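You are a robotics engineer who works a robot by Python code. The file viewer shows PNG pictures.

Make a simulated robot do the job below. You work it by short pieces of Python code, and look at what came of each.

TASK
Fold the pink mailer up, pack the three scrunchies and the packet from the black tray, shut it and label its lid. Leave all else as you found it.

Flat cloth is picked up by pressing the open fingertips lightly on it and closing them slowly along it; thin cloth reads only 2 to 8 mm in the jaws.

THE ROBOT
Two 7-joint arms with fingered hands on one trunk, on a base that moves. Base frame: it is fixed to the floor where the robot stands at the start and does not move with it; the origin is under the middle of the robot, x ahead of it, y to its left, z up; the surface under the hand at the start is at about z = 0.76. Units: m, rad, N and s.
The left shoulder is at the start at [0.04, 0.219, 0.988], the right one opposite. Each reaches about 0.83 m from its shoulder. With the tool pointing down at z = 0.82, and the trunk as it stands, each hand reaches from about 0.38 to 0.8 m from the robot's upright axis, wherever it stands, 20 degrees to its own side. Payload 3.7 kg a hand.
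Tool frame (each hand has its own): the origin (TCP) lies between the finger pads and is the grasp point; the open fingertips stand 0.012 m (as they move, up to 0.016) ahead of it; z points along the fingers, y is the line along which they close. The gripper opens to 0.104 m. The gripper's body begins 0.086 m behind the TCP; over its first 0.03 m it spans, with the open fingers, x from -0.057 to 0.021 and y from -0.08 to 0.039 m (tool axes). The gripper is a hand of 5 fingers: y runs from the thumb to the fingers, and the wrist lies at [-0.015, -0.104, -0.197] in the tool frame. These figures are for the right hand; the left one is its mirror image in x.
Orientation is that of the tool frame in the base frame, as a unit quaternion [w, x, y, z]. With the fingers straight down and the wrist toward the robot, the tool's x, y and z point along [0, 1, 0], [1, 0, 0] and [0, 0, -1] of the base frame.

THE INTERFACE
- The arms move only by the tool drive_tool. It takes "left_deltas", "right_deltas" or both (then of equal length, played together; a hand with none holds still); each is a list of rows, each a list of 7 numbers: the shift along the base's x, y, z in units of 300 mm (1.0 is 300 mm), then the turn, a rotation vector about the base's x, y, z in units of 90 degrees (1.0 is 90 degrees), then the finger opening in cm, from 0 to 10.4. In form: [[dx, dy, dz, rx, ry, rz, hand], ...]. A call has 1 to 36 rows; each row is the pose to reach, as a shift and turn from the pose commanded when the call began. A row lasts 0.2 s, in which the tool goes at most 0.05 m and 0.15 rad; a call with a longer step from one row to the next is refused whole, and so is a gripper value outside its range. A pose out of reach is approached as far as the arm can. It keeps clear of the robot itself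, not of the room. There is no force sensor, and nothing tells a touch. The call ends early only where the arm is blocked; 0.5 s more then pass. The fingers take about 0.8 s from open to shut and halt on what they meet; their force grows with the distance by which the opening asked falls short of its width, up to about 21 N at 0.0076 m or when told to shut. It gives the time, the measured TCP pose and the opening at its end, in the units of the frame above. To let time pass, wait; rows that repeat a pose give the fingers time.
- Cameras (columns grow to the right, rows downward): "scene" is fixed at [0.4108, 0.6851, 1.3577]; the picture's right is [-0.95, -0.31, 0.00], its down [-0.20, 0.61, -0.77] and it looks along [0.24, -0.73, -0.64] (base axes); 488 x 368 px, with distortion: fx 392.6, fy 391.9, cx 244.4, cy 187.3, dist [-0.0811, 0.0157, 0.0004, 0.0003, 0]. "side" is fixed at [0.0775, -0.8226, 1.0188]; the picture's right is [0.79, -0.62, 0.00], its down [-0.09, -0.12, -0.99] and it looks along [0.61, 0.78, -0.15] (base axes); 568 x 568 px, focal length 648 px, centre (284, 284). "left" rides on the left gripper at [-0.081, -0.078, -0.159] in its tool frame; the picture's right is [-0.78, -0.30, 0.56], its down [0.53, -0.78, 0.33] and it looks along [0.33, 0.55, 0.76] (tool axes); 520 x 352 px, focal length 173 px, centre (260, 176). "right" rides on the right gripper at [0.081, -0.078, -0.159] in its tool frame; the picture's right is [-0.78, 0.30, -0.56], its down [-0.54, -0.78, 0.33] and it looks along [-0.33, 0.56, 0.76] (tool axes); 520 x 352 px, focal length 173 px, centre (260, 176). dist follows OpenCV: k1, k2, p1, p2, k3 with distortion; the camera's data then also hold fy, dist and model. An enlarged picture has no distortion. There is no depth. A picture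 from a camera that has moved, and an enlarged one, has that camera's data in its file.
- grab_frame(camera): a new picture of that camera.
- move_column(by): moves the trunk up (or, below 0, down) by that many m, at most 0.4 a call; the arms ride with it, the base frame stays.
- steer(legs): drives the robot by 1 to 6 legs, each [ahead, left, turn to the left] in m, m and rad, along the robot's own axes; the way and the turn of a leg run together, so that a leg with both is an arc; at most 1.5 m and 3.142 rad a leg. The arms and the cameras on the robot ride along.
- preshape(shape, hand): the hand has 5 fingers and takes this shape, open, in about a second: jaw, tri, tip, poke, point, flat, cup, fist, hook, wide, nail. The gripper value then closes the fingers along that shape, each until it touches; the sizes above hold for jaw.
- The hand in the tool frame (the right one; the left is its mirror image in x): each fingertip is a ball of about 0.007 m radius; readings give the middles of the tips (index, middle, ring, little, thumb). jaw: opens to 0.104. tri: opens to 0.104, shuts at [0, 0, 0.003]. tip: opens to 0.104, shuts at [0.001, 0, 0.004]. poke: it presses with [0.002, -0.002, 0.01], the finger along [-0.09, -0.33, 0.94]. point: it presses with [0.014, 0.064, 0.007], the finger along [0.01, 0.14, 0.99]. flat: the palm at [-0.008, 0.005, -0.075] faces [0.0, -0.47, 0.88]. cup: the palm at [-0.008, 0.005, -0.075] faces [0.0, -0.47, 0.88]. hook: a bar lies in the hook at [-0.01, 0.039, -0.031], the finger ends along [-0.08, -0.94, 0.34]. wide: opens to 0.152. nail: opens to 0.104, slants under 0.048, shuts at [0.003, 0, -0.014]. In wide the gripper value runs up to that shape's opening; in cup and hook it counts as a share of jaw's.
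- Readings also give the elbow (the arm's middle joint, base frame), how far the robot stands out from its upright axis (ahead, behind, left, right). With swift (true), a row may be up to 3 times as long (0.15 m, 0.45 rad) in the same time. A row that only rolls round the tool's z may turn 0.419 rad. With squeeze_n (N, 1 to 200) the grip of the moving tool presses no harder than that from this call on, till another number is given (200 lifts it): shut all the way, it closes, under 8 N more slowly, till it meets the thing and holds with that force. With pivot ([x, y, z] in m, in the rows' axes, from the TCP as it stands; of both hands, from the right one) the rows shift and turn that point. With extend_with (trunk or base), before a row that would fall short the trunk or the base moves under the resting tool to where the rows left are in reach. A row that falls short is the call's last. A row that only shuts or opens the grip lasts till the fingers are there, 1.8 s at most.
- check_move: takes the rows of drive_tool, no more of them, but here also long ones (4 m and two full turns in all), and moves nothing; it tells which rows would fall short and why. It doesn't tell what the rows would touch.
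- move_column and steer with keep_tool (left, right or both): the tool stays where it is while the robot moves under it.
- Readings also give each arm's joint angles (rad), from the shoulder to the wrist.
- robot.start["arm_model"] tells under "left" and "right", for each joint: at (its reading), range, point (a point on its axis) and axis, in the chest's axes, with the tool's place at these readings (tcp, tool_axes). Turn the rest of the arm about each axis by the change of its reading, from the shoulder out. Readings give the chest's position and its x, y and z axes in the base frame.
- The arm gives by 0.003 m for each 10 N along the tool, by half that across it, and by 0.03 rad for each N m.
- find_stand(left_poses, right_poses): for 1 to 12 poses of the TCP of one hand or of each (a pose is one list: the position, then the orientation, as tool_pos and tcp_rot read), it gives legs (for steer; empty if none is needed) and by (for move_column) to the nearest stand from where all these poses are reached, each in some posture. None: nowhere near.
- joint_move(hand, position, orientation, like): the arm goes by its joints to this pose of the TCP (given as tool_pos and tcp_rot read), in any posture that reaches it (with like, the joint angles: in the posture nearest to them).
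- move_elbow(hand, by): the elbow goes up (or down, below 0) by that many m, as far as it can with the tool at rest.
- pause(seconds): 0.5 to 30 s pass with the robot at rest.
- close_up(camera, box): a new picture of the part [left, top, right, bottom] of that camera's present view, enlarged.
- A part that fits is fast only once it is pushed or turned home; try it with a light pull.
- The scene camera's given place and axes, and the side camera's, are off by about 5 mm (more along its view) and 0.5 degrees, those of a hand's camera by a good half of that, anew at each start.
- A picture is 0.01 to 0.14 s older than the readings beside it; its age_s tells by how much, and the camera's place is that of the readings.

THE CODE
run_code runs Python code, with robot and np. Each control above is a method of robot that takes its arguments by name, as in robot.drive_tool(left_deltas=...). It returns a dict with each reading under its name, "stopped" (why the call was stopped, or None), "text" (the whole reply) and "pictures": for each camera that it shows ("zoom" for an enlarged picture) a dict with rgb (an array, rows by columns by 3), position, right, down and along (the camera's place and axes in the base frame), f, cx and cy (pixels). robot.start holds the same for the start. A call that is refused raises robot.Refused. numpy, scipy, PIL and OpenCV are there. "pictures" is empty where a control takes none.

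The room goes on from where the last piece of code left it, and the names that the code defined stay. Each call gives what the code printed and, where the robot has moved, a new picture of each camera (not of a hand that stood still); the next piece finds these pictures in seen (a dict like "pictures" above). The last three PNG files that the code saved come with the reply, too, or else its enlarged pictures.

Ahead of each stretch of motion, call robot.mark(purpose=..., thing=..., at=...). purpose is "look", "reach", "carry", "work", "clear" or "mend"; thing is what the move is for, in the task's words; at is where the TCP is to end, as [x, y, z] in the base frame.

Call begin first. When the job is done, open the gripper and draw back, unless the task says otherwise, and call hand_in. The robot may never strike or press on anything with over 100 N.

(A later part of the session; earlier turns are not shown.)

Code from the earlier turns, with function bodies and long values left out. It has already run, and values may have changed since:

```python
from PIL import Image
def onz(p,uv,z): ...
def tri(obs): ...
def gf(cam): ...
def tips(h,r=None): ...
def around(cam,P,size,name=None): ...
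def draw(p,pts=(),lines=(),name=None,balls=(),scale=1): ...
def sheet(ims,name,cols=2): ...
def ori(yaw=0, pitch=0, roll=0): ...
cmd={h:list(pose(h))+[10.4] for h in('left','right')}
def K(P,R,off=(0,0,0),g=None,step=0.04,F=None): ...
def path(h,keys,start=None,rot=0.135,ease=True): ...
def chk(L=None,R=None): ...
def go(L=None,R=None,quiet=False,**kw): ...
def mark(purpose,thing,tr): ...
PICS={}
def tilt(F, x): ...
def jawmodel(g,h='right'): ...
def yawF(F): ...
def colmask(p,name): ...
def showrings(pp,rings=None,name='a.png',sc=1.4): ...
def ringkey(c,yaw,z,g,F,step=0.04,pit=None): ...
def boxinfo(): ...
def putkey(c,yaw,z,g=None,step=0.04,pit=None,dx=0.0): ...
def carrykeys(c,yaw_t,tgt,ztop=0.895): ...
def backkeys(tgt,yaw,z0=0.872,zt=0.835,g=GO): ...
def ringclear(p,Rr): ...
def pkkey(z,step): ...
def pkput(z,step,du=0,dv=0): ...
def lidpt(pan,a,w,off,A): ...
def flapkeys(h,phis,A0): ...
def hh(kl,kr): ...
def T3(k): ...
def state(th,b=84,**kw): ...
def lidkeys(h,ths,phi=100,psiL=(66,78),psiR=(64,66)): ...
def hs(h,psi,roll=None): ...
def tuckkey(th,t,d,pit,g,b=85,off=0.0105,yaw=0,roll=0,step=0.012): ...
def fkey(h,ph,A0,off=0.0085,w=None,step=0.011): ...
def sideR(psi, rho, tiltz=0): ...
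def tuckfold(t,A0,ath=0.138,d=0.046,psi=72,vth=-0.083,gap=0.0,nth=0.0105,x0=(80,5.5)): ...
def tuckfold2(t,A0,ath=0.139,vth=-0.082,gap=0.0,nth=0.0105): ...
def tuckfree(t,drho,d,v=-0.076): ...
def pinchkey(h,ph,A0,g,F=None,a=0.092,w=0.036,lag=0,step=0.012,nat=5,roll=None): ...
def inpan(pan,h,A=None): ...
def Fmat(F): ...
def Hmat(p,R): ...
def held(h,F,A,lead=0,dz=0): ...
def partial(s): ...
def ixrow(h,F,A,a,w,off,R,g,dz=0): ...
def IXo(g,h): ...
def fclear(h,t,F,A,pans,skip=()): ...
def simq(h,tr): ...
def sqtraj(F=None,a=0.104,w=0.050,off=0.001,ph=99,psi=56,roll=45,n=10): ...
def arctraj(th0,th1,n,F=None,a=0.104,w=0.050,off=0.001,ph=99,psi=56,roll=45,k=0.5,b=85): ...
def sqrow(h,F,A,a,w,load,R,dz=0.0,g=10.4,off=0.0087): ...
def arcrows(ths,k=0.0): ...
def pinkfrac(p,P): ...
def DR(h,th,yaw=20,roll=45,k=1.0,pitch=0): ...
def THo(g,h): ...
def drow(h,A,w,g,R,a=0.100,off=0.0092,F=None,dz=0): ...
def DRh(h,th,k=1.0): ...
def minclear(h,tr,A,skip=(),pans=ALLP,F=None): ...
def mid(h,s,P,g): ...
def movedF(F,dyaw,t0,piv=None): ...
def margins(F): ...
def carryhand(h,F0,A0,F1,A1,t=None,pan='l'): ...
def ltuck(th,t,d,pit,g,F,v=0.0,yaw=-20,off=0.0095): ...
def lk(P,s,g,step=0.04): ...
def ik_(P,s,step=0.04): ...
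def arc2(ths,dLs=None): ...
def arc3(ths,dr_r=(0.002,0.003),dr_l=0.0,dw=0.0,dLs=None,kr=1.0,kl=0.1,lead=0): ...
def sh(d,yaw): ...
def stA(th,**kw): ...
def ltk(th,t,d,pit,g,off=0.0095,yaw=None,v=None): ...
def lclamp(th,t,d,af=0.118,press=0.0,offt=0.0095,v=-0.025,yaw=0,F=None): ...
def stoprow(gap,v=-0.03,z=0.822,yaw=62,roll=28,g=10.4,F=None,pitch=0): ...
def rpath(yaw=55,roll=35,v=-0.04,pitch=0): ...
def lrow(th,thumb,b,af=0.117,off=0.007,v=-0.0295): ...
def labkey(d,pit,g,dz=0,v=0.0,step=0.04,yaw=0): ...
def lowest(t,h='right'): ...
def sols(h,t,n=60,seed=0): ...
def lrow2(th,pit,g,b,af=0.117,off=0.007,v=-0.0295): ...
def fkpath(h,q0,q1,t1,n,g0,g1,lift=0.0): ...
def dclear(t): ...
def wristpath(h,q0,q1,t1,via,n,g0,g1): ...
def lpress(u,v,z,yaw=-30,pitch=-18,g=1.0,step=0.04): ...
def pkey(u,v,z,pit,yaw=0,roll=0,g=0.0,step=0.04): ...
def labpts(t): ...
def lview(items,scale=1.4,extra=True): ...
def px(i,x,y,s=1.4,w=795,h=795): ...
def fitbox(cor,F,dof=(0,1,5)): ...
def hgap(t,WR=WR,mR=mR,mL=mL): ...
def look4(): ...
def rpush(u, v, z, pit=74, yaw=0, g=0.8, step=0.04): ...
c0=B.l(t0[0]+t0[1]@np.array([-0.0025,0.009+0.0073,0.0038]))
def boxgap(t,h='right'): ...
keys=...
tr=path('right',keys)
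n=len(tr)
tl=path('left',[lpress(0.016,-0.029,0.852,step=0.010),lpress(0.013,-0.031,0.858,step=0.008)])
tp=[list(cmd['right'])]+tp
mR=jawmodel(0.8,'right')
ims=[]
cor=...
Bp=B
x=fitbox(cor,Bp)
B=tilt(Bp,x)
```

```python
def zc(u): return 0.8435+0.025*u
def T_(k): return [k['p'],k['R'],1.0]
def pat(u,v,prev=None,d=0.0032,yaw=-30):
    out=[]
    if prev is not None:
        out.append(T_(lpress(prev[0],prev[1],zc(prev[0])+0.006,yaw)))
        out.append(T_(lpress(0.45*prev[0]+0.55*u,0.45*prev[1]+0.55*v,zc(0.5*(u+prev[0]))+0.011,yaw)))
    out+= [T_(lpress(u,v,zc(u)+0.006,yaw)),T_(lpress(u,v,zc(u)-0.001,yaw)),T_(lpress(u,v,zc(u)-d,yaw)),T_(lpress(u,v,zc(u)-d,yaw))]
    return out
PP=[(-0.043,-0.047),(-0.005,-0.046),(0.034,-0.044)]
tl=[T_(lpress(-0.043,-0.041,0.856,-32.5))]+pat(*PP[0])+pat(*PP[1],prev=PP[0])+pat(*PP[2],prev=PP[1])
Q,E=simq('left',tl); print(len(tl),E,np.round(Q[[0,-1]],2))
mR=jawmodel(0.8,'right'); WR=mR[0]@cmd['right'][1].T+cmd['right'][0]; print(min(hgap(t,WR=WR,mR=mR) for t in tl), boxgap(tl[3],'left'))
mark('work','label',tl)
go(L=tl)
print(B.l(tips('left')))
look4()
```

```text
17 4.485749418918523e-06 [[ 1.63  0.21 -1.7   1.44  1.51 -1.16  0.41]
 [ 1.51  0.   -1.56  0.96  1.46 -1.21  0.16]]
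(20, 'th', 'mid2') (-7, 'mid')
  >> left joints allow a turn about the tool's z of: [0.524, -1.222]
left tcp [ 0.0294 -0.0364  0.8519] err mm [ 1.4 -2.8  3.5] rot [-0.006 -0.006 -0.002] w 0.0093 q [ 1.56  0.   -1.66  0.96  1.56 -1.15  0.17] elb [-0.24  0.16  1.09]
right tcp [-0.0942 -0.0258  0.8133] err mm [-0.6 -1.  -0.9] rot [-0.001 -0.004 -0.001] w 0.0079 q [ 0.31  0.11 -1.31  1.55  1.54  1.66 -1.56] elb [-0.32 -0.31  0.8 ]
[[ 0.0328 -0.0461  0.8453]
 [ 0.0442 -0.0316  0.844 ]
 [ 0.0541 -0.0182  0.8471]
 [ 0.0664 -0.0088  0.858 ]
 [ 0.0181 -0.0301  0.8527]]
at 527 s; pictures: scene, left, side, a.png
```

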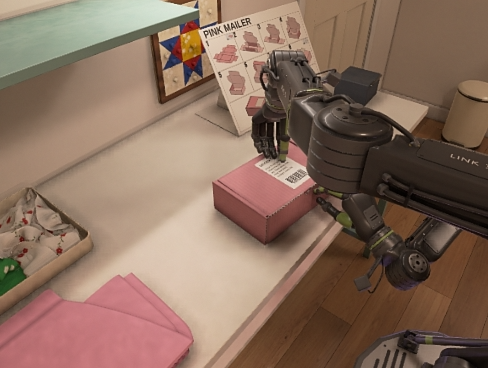

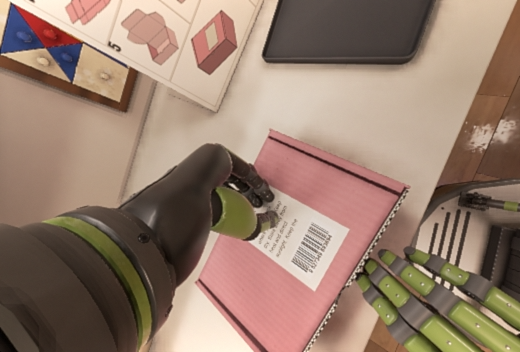

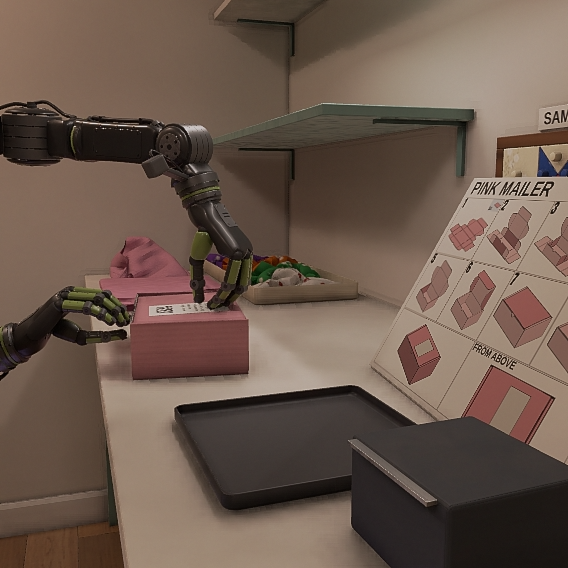

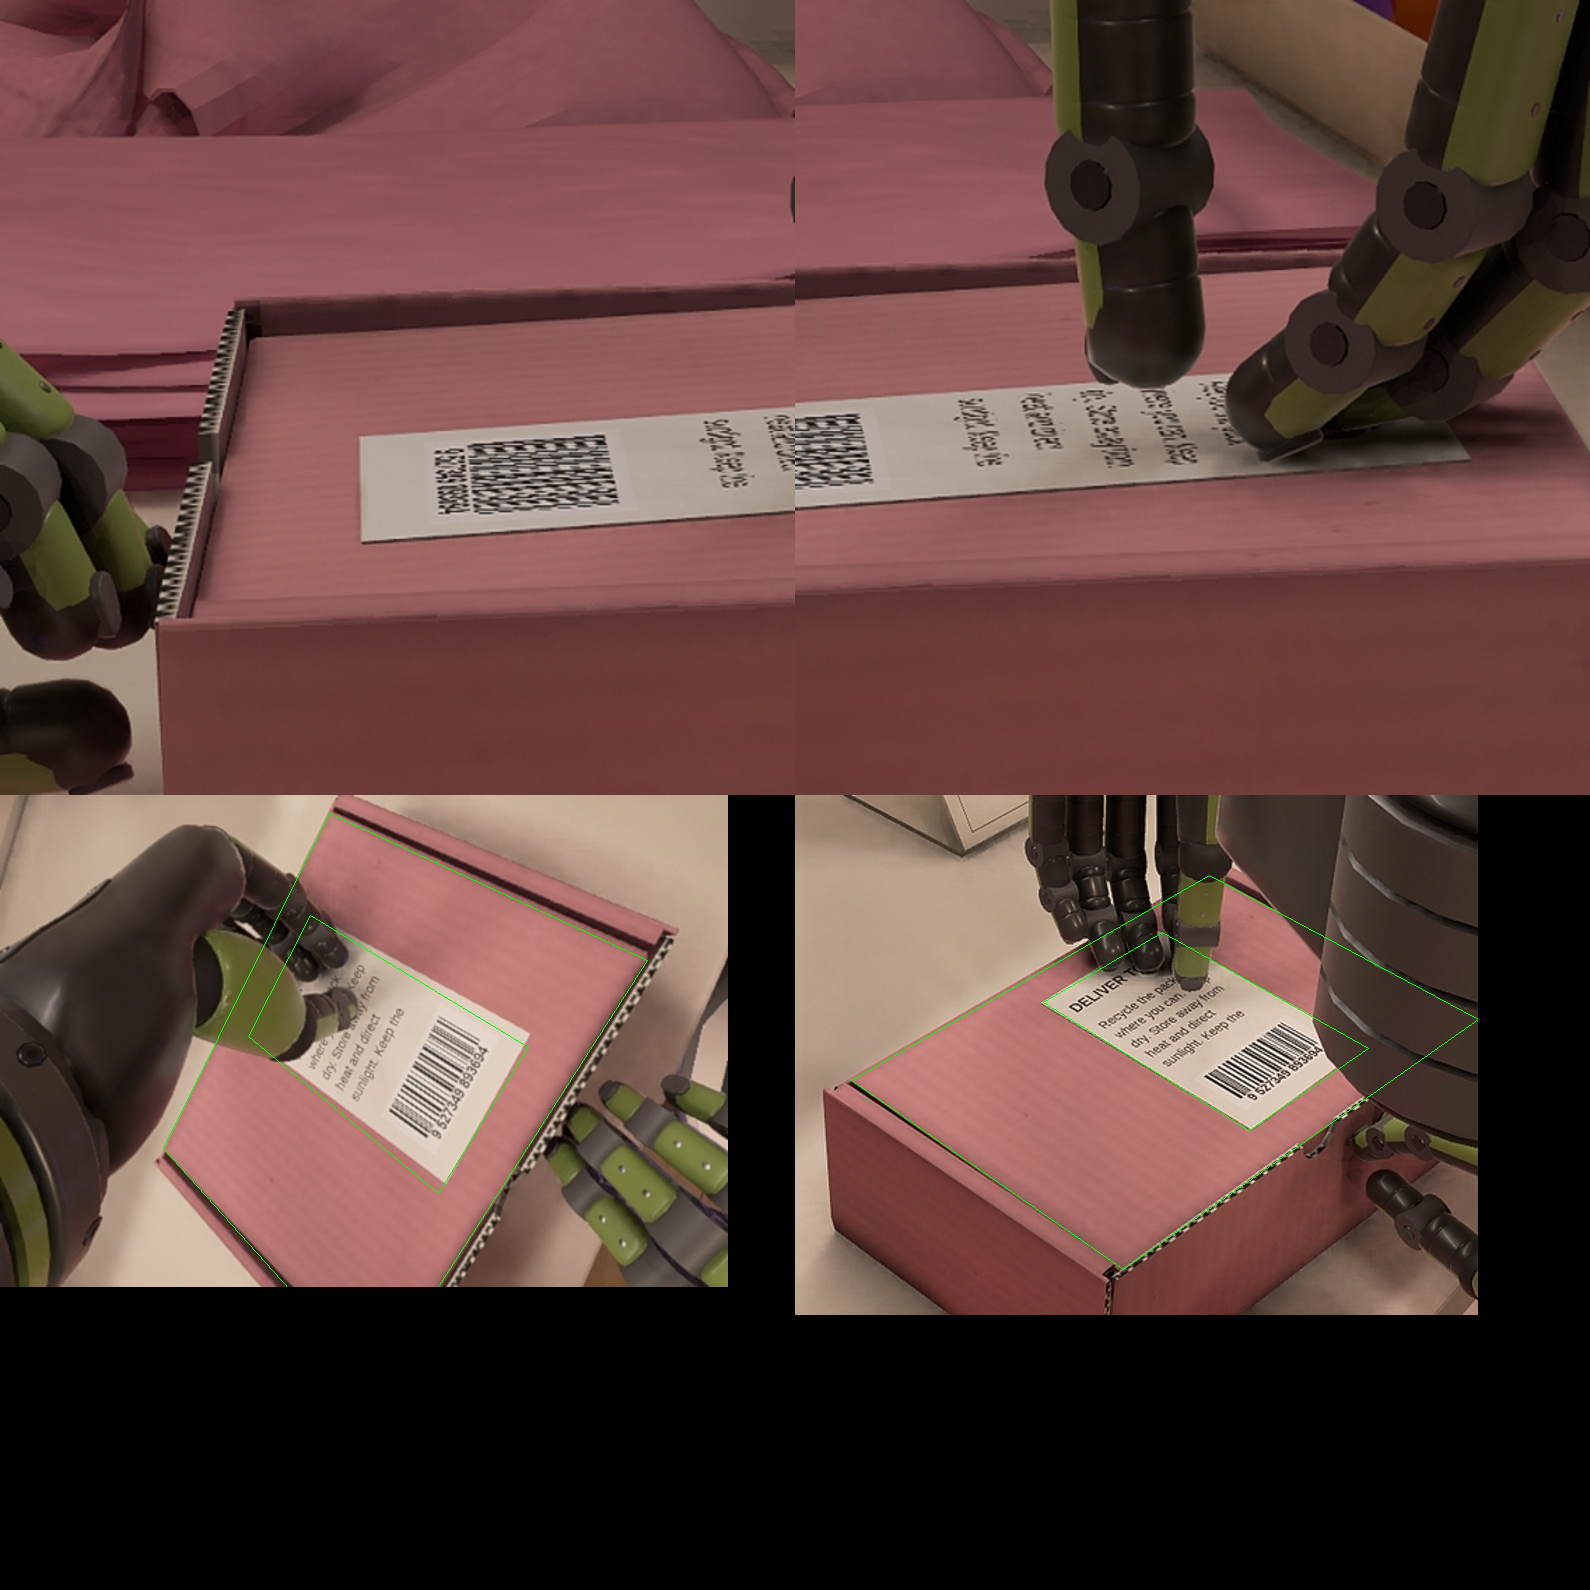

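```python
PL=[(0.035,-0.008),(-0.006,-0.010),(-0.049,-0.012)]
tl=pat(*PL[0],prev=PP[2])+pat(*PL[1],prev=PL[0])+pat(*PL[2],prev=PL[1])
Q,E=simq('left',tl); print(len(tl),E,np.round(Q[[0,-1]],2))
print(min(hgap(t,WR=WR,mR=mR) for t in tl))
mark('work','label',tl)
go(L=tl)
print(B.l(tips('left')))
look4()
```

```text
18 4.716872543423555e-06 [[ 1.56  0.01 -1.65  0.97  1.56 -1.17  0.16]
 [ 1.5   0.3  -1.58  1.51  1.37 -1.23  0.43]]
(21, 'th', 'ix2')
  >> left joints allow a turn about the tool's z of: [1.396, -2.094]
left tcp [-0.054  -0.0028  0.8488] err mm [ 1.1 -1.3  2.4] rot [-0.005 -0.001  0.003] w 0.01 q [ 1.61  0.29 -1.73  1.51  1.48 -1.12  0.45] elb [-0.27  0.25  1.11]
right tcp [-0.0943 -0.0254  0.8133] err mm [-0.7 -0.6 -0.9] rot [-0.001 -0.002  0.003] w 0.0079 q [ 0.31  0.11 -1.31  1.55  1.54  1.66 -1.56] elb [-0.32 -0.31  0.8 ]
[[-0.0477 -0.0119  0.8433]
 [-0.0392  0.002   0.8408]
 [-0.0294  0.0154  0.8439]
 [-0.017   0.0249  0.8547]
 [-0.0652  0.0034  0.8497]]
at 531 s; pictures: scene, left, side, a.png
```

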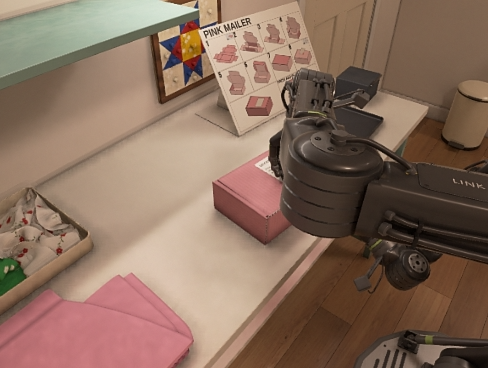

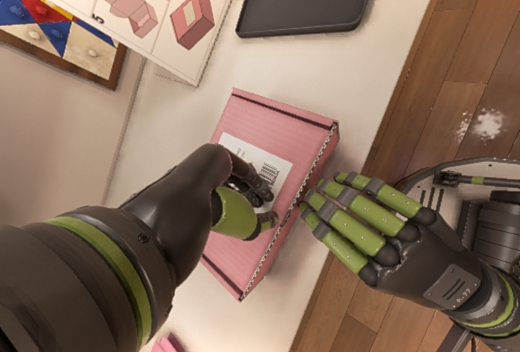

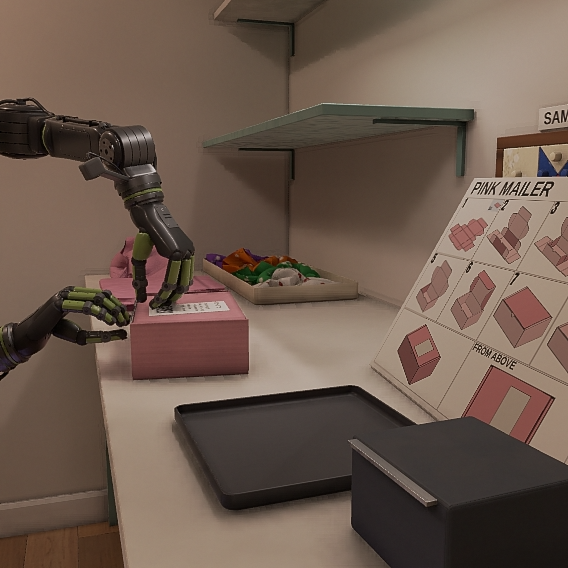

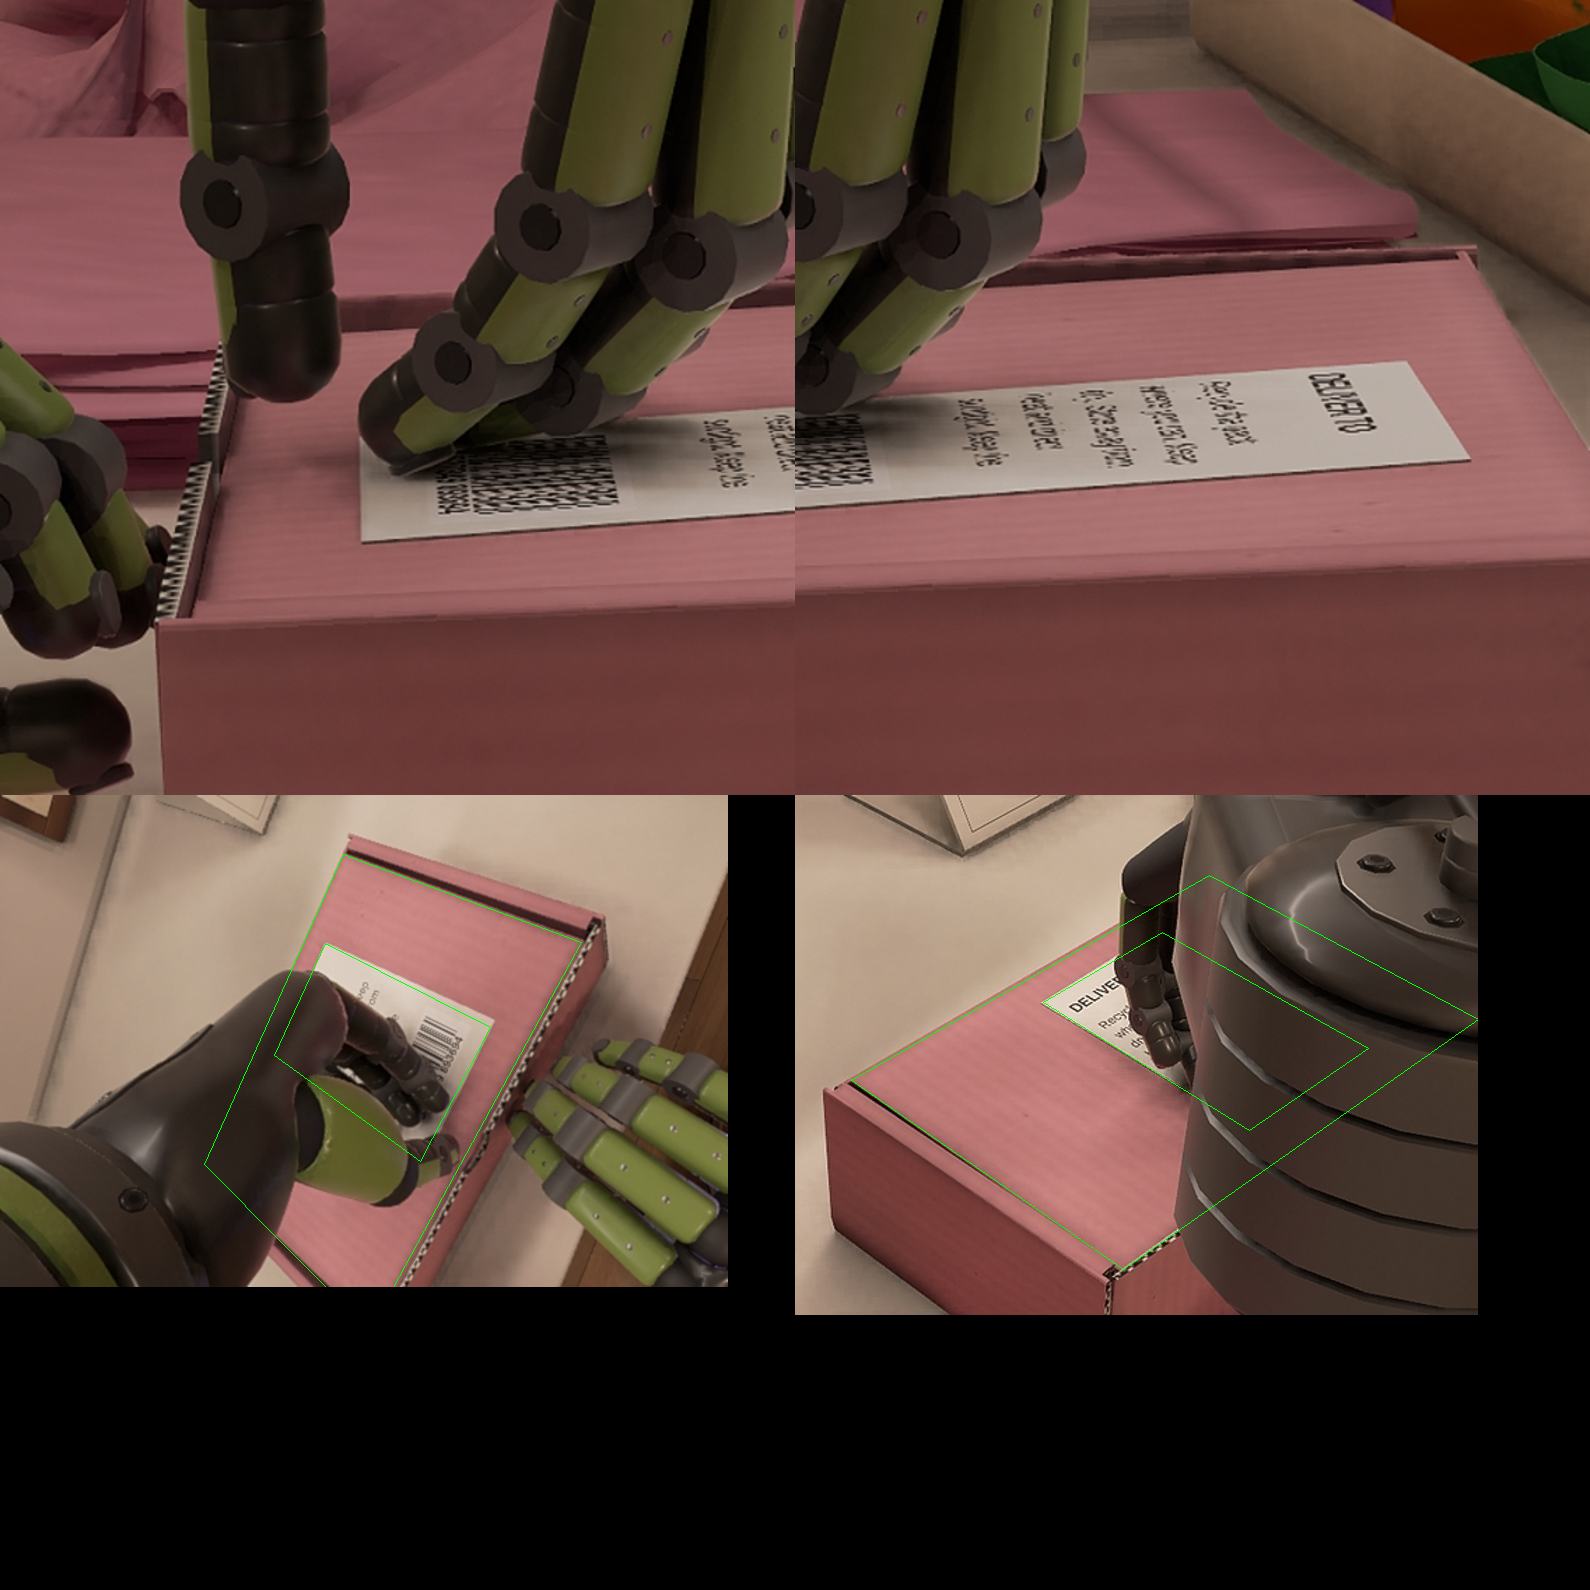

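```python
RL=ori(-30,-18,0)
cL=B.l(cmd['left'][0]); cR=B.l(cmd['right'][0]); print(cL,cR)
tl=path('left',[K(cL+[0,0,0.022],RL,g=1.0,step=0.02),K(cL+[-0.015,0.04,0.085],ori(-28,-12,0),g=4.5,step=0.04),K((-0.10,0.15,0.98),ori(-20,-3,0),g=10.0,step=0.045)])
RR=B.R.T@cmd['right'][1]
tr=path('right',[K(cR+[-0.02,0,0.004],RR,g=0.8,step=0.018),K(cR+[-0.06,-0.03,0.045],ori(-4,71,0),g=4.0,step=0.04),K((-0.19,-0.14,0.92),ori(-2,62,0),g=10.0,step=0.04)])
for h,t in(('left',tl),('right',tr)):
    Q,E=simq(h,t); print(h,len(t),E,np.round(Q[[0,-1]],2),np.round([a[2] for a in t],2)); print([boxgap(a,h)[0] for a in t],[lowest(a,h)[0] for a in t])
chk(L=tl,R=tr)
```

```text
[-0.0551 -0.0016  0.8464] [-0.0937 -0.0247  0.8142]
left 7 1.5663465811721413e-06 [[ 1.61  0.29 -1.71  1.51  1.48 -1.14  0.44]
 [ 1.75  0.89 -1.53  1.9   1.5  -1.16  0.43]] [ 1.    1.68  3.43  5.22  7.1   8.97 10.  ]
[2, 25, 58, 84, 104, 121, 128] [81, 104, 137, 162, 183, 199, 206]
right 6 1.4921184247667814e-05 [[ 0.28  0.09 -1.29  1.55  1.5   1.65 -1.57]
 [-0.05  0.34 -1.26  2.42  1.47  1.54 -2.08]] [ 0.8   1.88  4.02  6.37  8.71 10.  ]
[11, 32, 70, 100, 122, 133] [21, 39, 71, 99, 125, 138]
7 rows; right hand would fall short: row 5, 6, 7 (row 5: the arm would meet the robot's body; short by 0.006 m and 0.0 rad; the last pose is in reach with the trunk moved by 0.05 m; with extend_with the robot looks for a place from which the rows are in reach)
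left fingertips at the last pose, as now bent (base frame): [[0.531, 0.189, 0.976], [0.544, 0.199, 0.975], [0.557, 0.21, 0.978], [0.57, 0.218, 0.991], [0.519, 0.21, 0.978]]
right fingertips at the last pose, as now bent (base frame): [[0.322, -0.012, 0.928], [0.314, -0.026, 0.928], [0.303, -0.039, 0.931], [0.287, -0.048, 0.939], [0.309, -0.011, 0.909]]
at 531 s; pictures: scene, side
```

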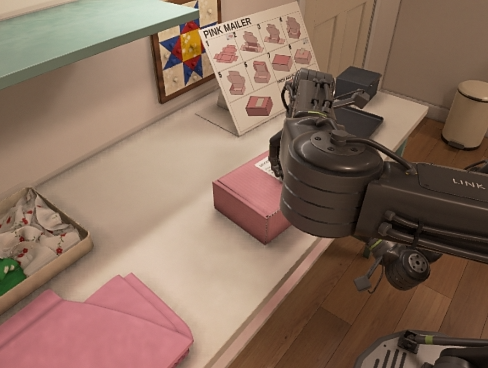

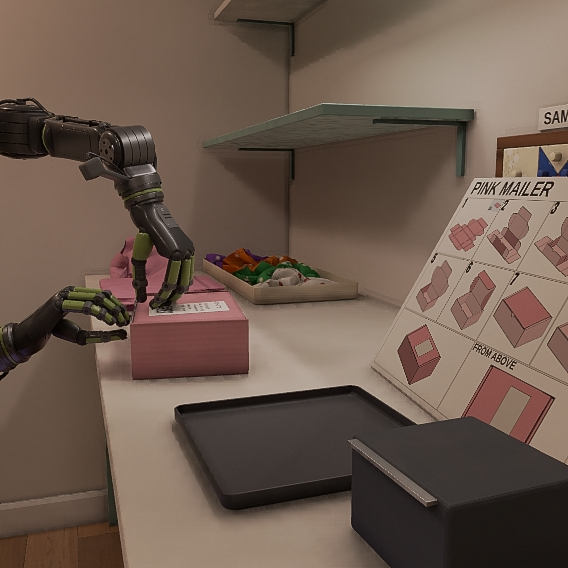

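```python
tr=path('right',[K(cR+[-0.02,0,0.004],RR,g=0.8,step=0.018),K(cR+[-0.042,-0.04,0.05],ori(-4,72,0),g=4.0,step=0.04),K((-0.135,-0.20,0.94),ori(-4,66,0),g=10.0,step=0.04)])
for h,t in(('right',tr),):
    Q,E=simq(h,t); print(h,len(t),E,np.round(Q[[0,-1]],2),np.round([a[2] for a in t],2)); print([boxgap(a,h)[0] for a in t],[lowest(a,h)[0] for a in t])
chk(L=tl,R=tr)
```

```text
right 7 0.0010119354039502923 [[ 0.28  0.09 -1.3   1.55  1.5   1.65 -1.57]
 [-0.15  0.49 -0.92  2.51  1.61  1.35 -1.99]] [ 0.8   1.89  4.03  5.71  7.39  9.07 10.  ]
[12, 29, 56, 67, 78, 97, 112] [22, 40, 71, 91, 109, 122, 127]
7 rows; right hand would fall short: row 7 (row 7: joint 4 at its end (1 is at the shoulder); short by 0.006 m and 0.0 rad; the last pose is in reach with the trunk moved by 0.05 m; with extend_with the robot looks for a place from which the rows are in reach)
left fingertips at the last pose, as now bent (base frame): [[0.531, 0.189, 0.976], [0.544, 0.199, 0.975], [0.557, 0.21, 0.978], [0.57, 0.218, 0.991], [0.519, 0.21, 0.978]]
right fingertips at the last pose, as now bent (base frame): [[0.342, -0.091, 0.949], [0.333, -0.105, 0.949], [0.322, -0.117, 0.952], [0.305, -0.125, 0.958], [0.33, -0.09, 0.928]]
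at 531 s; pictures: scene, side
```

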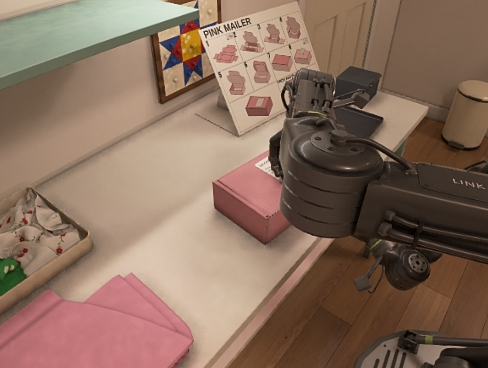

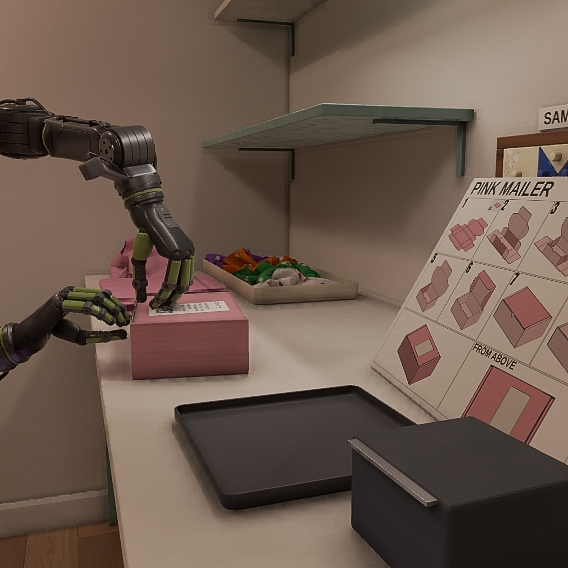

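```python
tr=path('right',[K(cR+[-0.02,0,0.004],RR,g=0.8,step=0.018),K(cR+[-0.036,-0.035,0.055],ori(-4,72,0),g=4.0,step=0.04),K((-0.095,-0.165,1.0),ori(-2,66,0),g=10.0,step=0.04)])
for h,t in(('right',tr),):
    Q,E=simq(h,t); print(h,len(t),E,np.round(Q[[0,-1]],2),np.round([a[2] for a in t],2)); print([boxgap(a,h)[0] for a in t],[lowest(a,h)[0] for a in t])
r=chk(L=tl,R=tr)
```

```text
right 8 0.008515041828110257 [[ 0.28  0.09 -1.29  1.55  1.5   1.65 -1.57]
 [ 0.12  0.33 -0.87  2.51  1.88  1.36 -2.3 ]] [ 0.8   1.6   3.58  5.09  6.47  7.86  9.24 10.  ]
[11, 26, 48, 54, 65, 79, 100, 114] [21, 37, 68, 93, 118, 142, 165, 178]
8 rows; right hand would fall short: row 8 (row 8: joint 4 at its end (1 is at the shoulder); short by 0.013 m and 0.017 rad; the last pose is in reach with the trunk moved by 0.05 m; with extend_with the robot looks for a place from which the rows are in reach)
left fingertips at the last pose, as now bent (base frame): [[0.531, 0.189, 0.976], [0.544, 0.199, 0.975], [0.557, 0.21, 0.978], [0.57, 0.218, 0.991], [0.519, 0.21, 0.978]]
right fingertips at the last pose, as now bent (base frame): [[0.394, -0.078, 1.009], [0.385, -0.093, 1.009], [0.375, -0.105, 1.012], [0.358, -0.114, 1.018], [0.382, -0.078, 0.988]]
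at 531 s; pictures: scene, side
```

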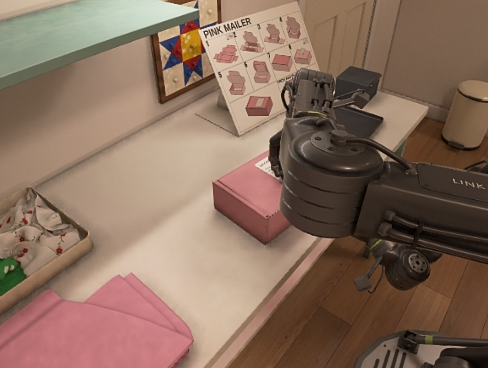

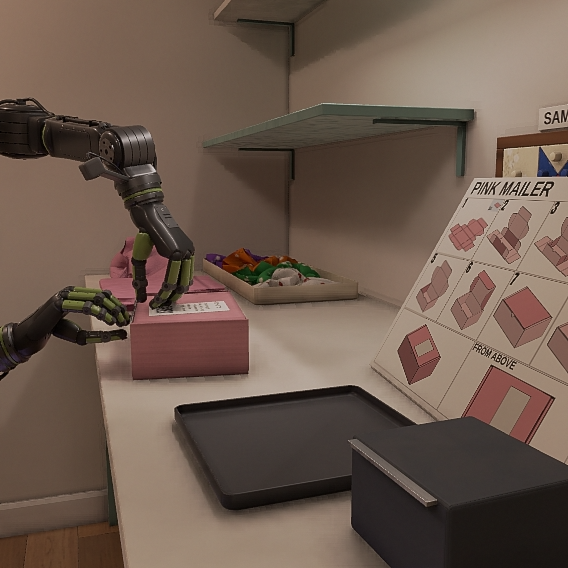

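```python
res=[]
for u in(-0.11,-0.14,-0.17):
  for v in(-0.08,-0.14,-0.2):
    for z in(0.90,0.94,0.98):
      for pit,yw in((74,-5),(84,-5),(74,15),(60,15),(84,15)):
        t=path('right',[K(cR+[-0.02,0,0.004],RR,g=0.8,step=0.018),K((u,v,z),ori(yw,pit,0),g=10.0,step=0.04)])
        gp=boxgap(t[-1])[0]
        if gp<100: continue
        Q,E=simq('right',t)
        if E<1e-3: res.append((round(float(Q[-1,3]),2),gp,u,v,z,pit,yw,len(t),np.round(Q[-1],2)))
res.sort(key=lambda a:a[0])
for a in res[:12]: print(a)
```

```text
(2.15, 106, -0.17, -0.08, 0.94, 74, -5, 6, array([ 0.1 ,  0.17, -1.26,  2.15,  1.35,  1.52, -2.03]))
(2.15, 119, -0.17, -0.08, 0.98, 84, -5, 8, array([ 0.13,  0.18, -1.24,  2.15,  1.23,  1.44, -2.02]))
(2.19, 115, -0.17, -0.2, 0.9, 84, -5, 9, array([-0.07,  0.61, -1.18,  2.19,  1.18,  1.6 , -1.62]))
(2.22, 105, -0.14, -0.08, 0.98, 74, -5, 8, array([ 0.15,  0.12, -1.15,  2.22,  1.45,  1.43, -2.15]))
(2.24, 127, -0.17, -0.08, 0.98, 74, -5, 8, array([ 0.09,  0.1 , -1.22,  2.24,  1.36,  1.44, -2.17]))
(2.27, 116, -0.17, -0.2, 0.9, 84, 15, 9, array([ 0.01,  0.91, -1.29,  2.27,  1.24,  1.5 , -1.31]))
(2.29, 100, -0.14, -0.14, 0.98, 84, -5, 9, array([ 0.1 ,  0.39, -1.14,  2.29,  1.32,  1.42, -1.94]))
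(2.3, 100, -0.14, -0.2, 0.9, 74, -5, 9, array([-0.06,  0.6 , -1.09,  2.3 ,  1.42,  1.52, -1.72]))
(2.3, 103, -0.14, -0.2, 0.94, 84, -5, 9, array([ 0.  ,  0.63, -1.11,  2.3 ,  1.3 ,  1.52, -1.71]))
(2.31, 108, -0.17, -0.14, 0.94, 74, -5, 8, array([-0.  ,  0.35, -1.2 ,  2.31,  1.34,  1.49, -1.98]))
(2.32, 120, -0.17, -0.14, 0.98, 84, -5, 9, array([ 0.05,  0.37, -1.2 ,  2.32,  1.23,  1.44, -1.97]))
(2.32, 123, -0.17, -0.2, 0.9, 74, -5, 9, array([-0.11,  0.59, -1.16,  2.32,  1.32,  1.56, -1.74]))
at 531 s; pictures: none, as the robot has not moved
```

```python
tr=path('right',[K(cR+[-0.022,0,0.005],RR,g=0.8,step=0.018),K((-0.168,-0.08,0.955),ori(-5,78,0),g=10.0,step=0.04)])
print(len(tr),np.round([a[2] for a in tr],2),[boxgap(a)[0] for a in tr],[lowest(a)[0] for a in tr])
r=chk(L=tl,R=tr)
if 'every row is in reach' in r['text']:
    mark('clear','pink mailer',tl)
    go(L=tl,R=tr)
    ims=[]
    for i,(cam,P,s_) in enumerate([('scene',(0.0,0.0,0.82),150),('side',(0.0,-0.02,0.82),170),('left',(0.0,0.0,0.83),260),('right',(0.0,0.0,0.82),260)]):
        p=around(cam,B.w(P),s_); PICS[i]=p; ims.append(draw(p,scale=1.4))
    sheet(ims,'a.png',2)
```

```text
7 [ 0.8   0.93  2.92  4.92  6.91  8.9  10.  ] [10, 24, 36, 60, 74, 93, 107] [20, 32, 39, 57, 83, 118, 140]
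7 rows; every row is in reach
left fingertips at the last pose, as now bent (base frame): [[0.531, 0.189, 0.976], [0.544, 0.199, 0.975], [0.557, 0.21, 0.978], [0.57, 0.218, 0.991], [0.519, 0.21, 0.978]]
right fingertips at the last pose, as now bent (base frame): [[0.367, 0.032, 0.965], [0.358, 0.018, 0.965], [0.346, 0.006, 0.967], [0.328, -0.001, 0.972], [0.359, 0.03, 0.943]]
  >> left joints allow a turn about the tool's z of: [2.793, -2.967]
  >> right joints allow a turn about the tool's z of: [0.873, -0.524]
left tcp [-0.1011  0.1499  0.978 ] err mm [-1.1 -0.1 -2. ] rot [-0.002  0.    -0.005] w 0.0977 q [ 1.79  0.88 -1.57  1.9   1.52 -1.14  0.43] elb [-0.41  0.38  1.15]
right tcp [-0.1706 -0.0808  0.9551] err mm [-2.6 -0.8  0.1] rot [-0.004 -0.    -0.003] w 0.0958 q [ 0.26  0.21 -1.38  2.16  1.37  1.66 -2.08] elb [-0.33 -0.35  0.79]
at 534 s; pictures: scene, right, left, side, a.png
```

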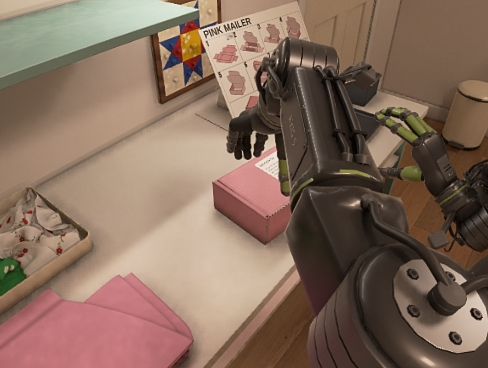

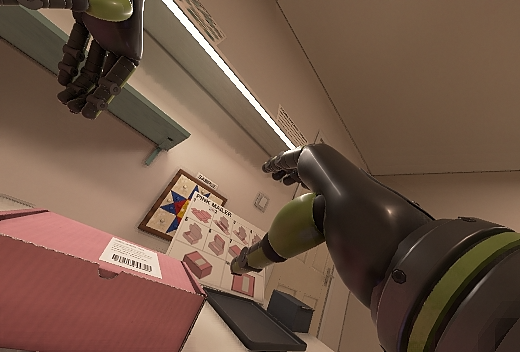

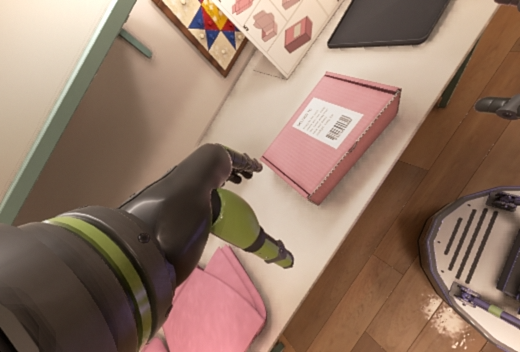

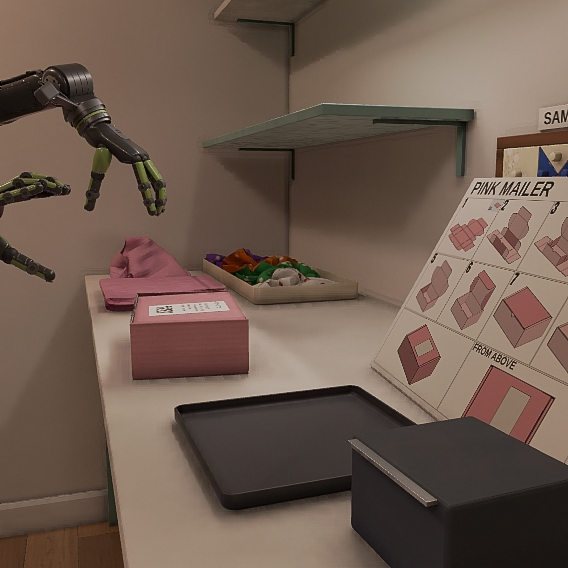

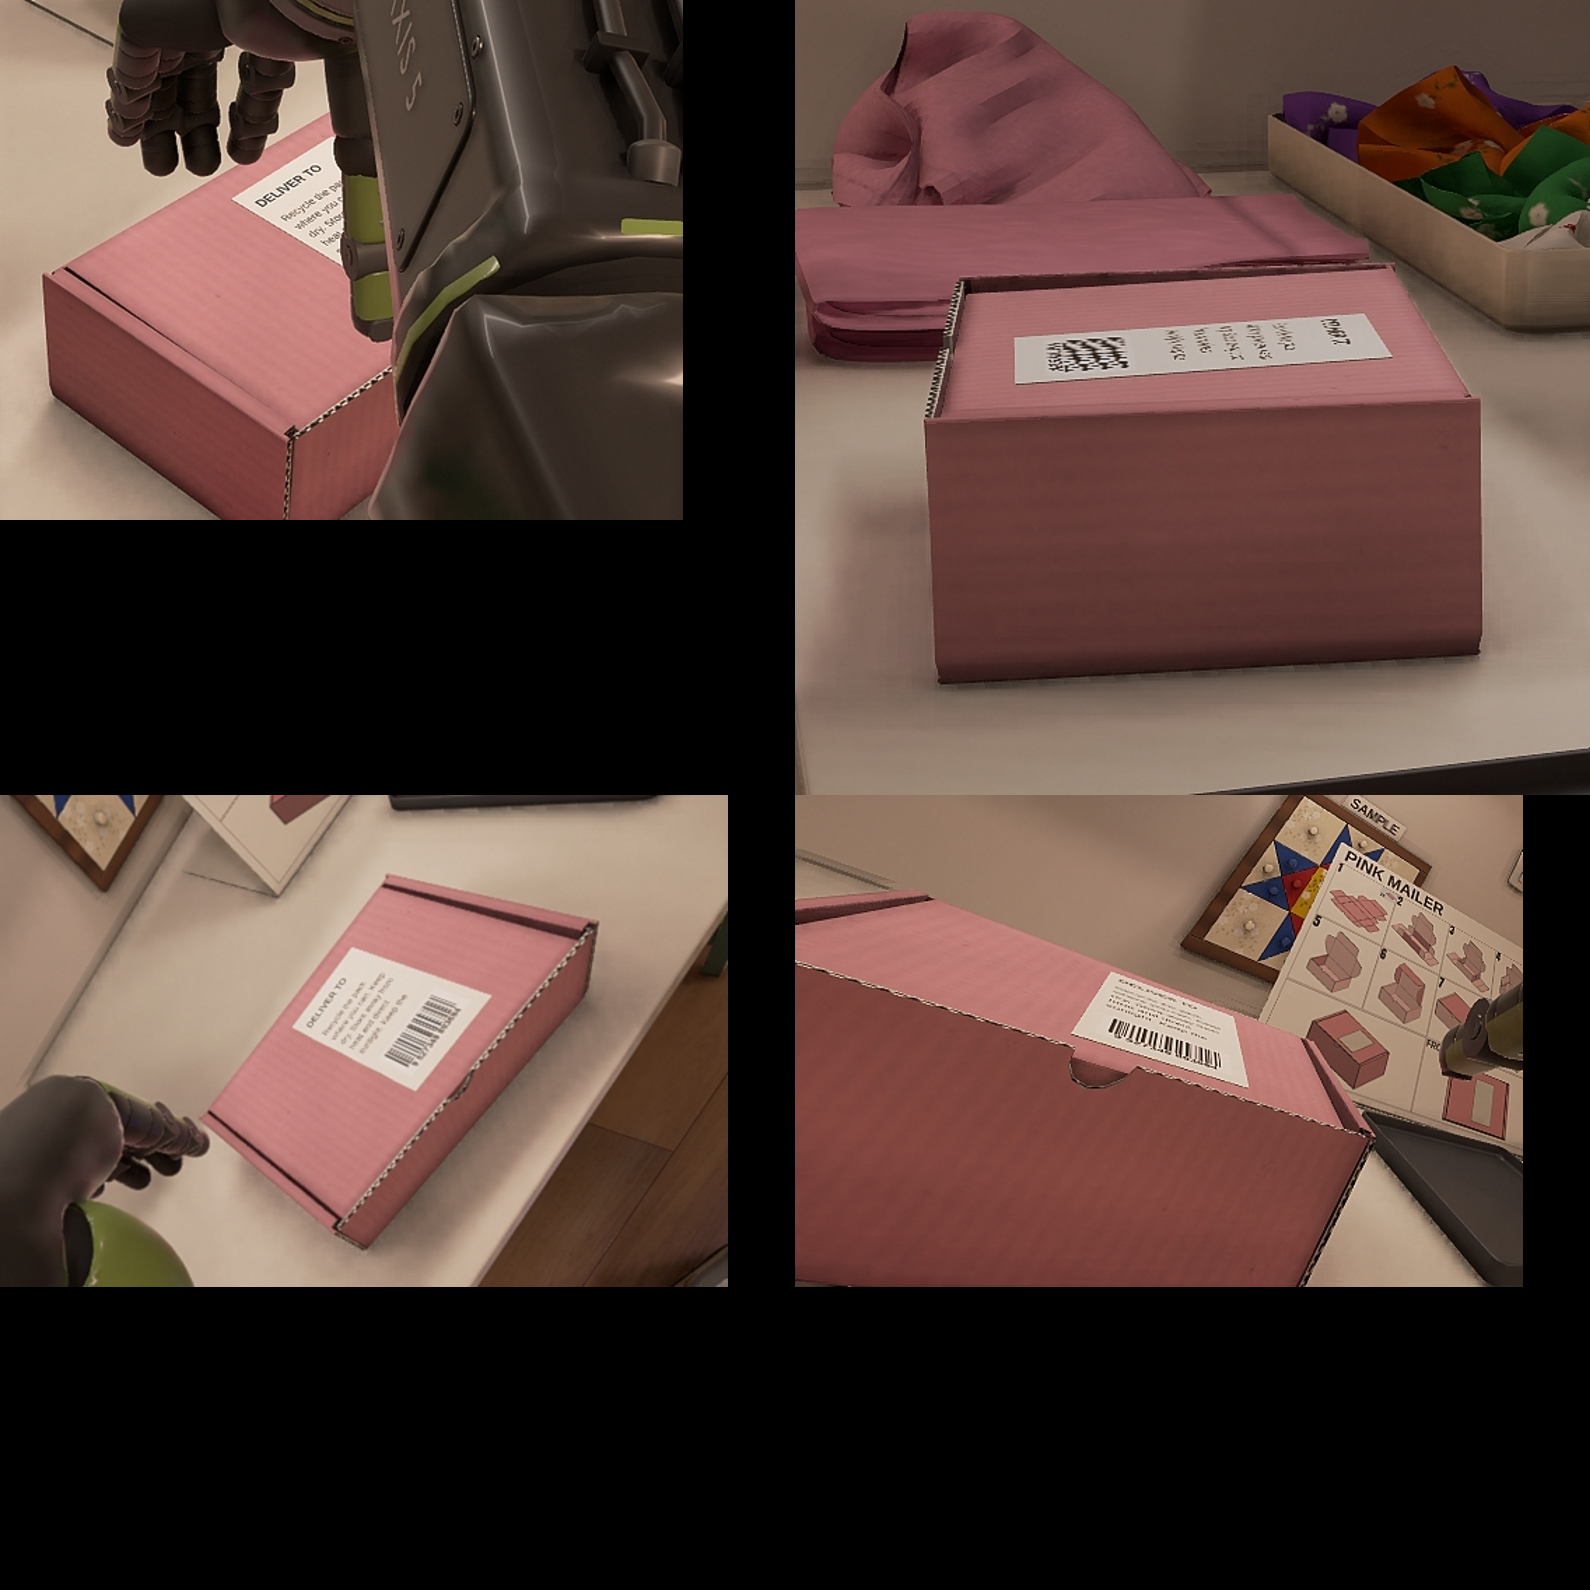

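```python
p=PICS[2]
C=np.array([B.l(onz(p,px(2,*uv),z)) for uv,z in[((292,1026),0.838),((353,947),0.838),((490,995),0.835),((416,1090),0.835)]])
print(np.round(C,4),'centre',np.round(C.mean(0),4),'yaw',np.round(np.degrees(np.arctan2(*((C[0]+C[1]-C[2]-C[3])[[1,0]]))),1))
S=robot.start['pictures']
ims=[Image.fromarray(S['side']['rgb'].astype(np.uint8)),Image.fromarray(gf('side')['rgb'].astype(np.uint8)),Image.fromarray(S['scene']['rgb'].astype(np.uint8)),Image.fromarray(gf('scene')['rgb'].astype(np.uint8))]
sheet(ims,'a.png',2)
```

```text
[[ 0.0581  0.0165  0.838 ]
 [ 0.0589 -0.0586  0.838 ]
 [-0.0531 -0.0615  0.835 ]
 [-0.0563  0.0131  0.835 ]] centre [ 0.0019 -0.0226  0.8365] yaw 1.6
at 534 s; pictures: a.png
```

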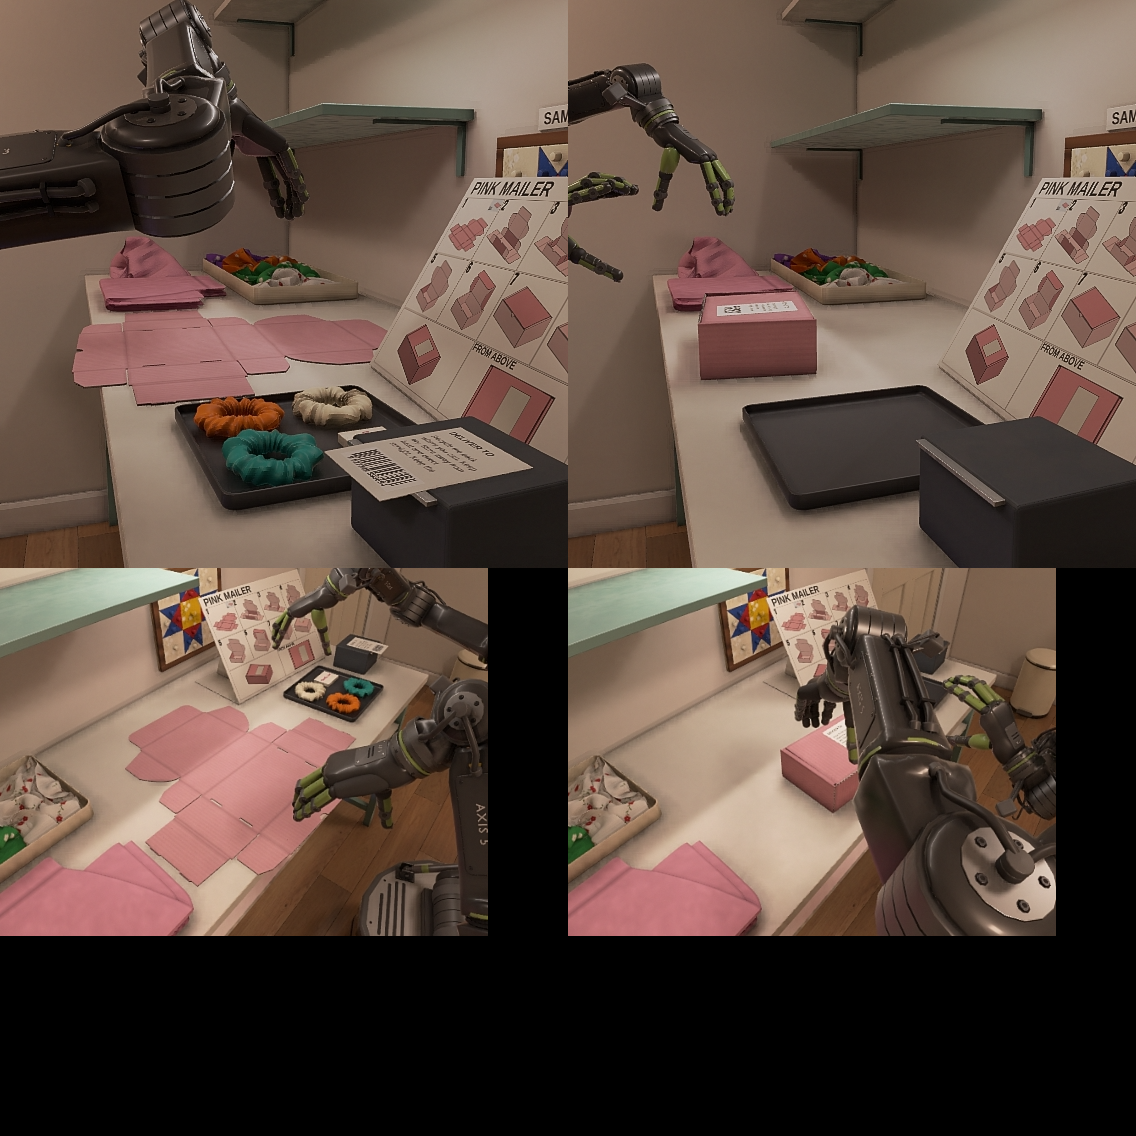

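Request:
hand_in()

```text
Handed in.
```

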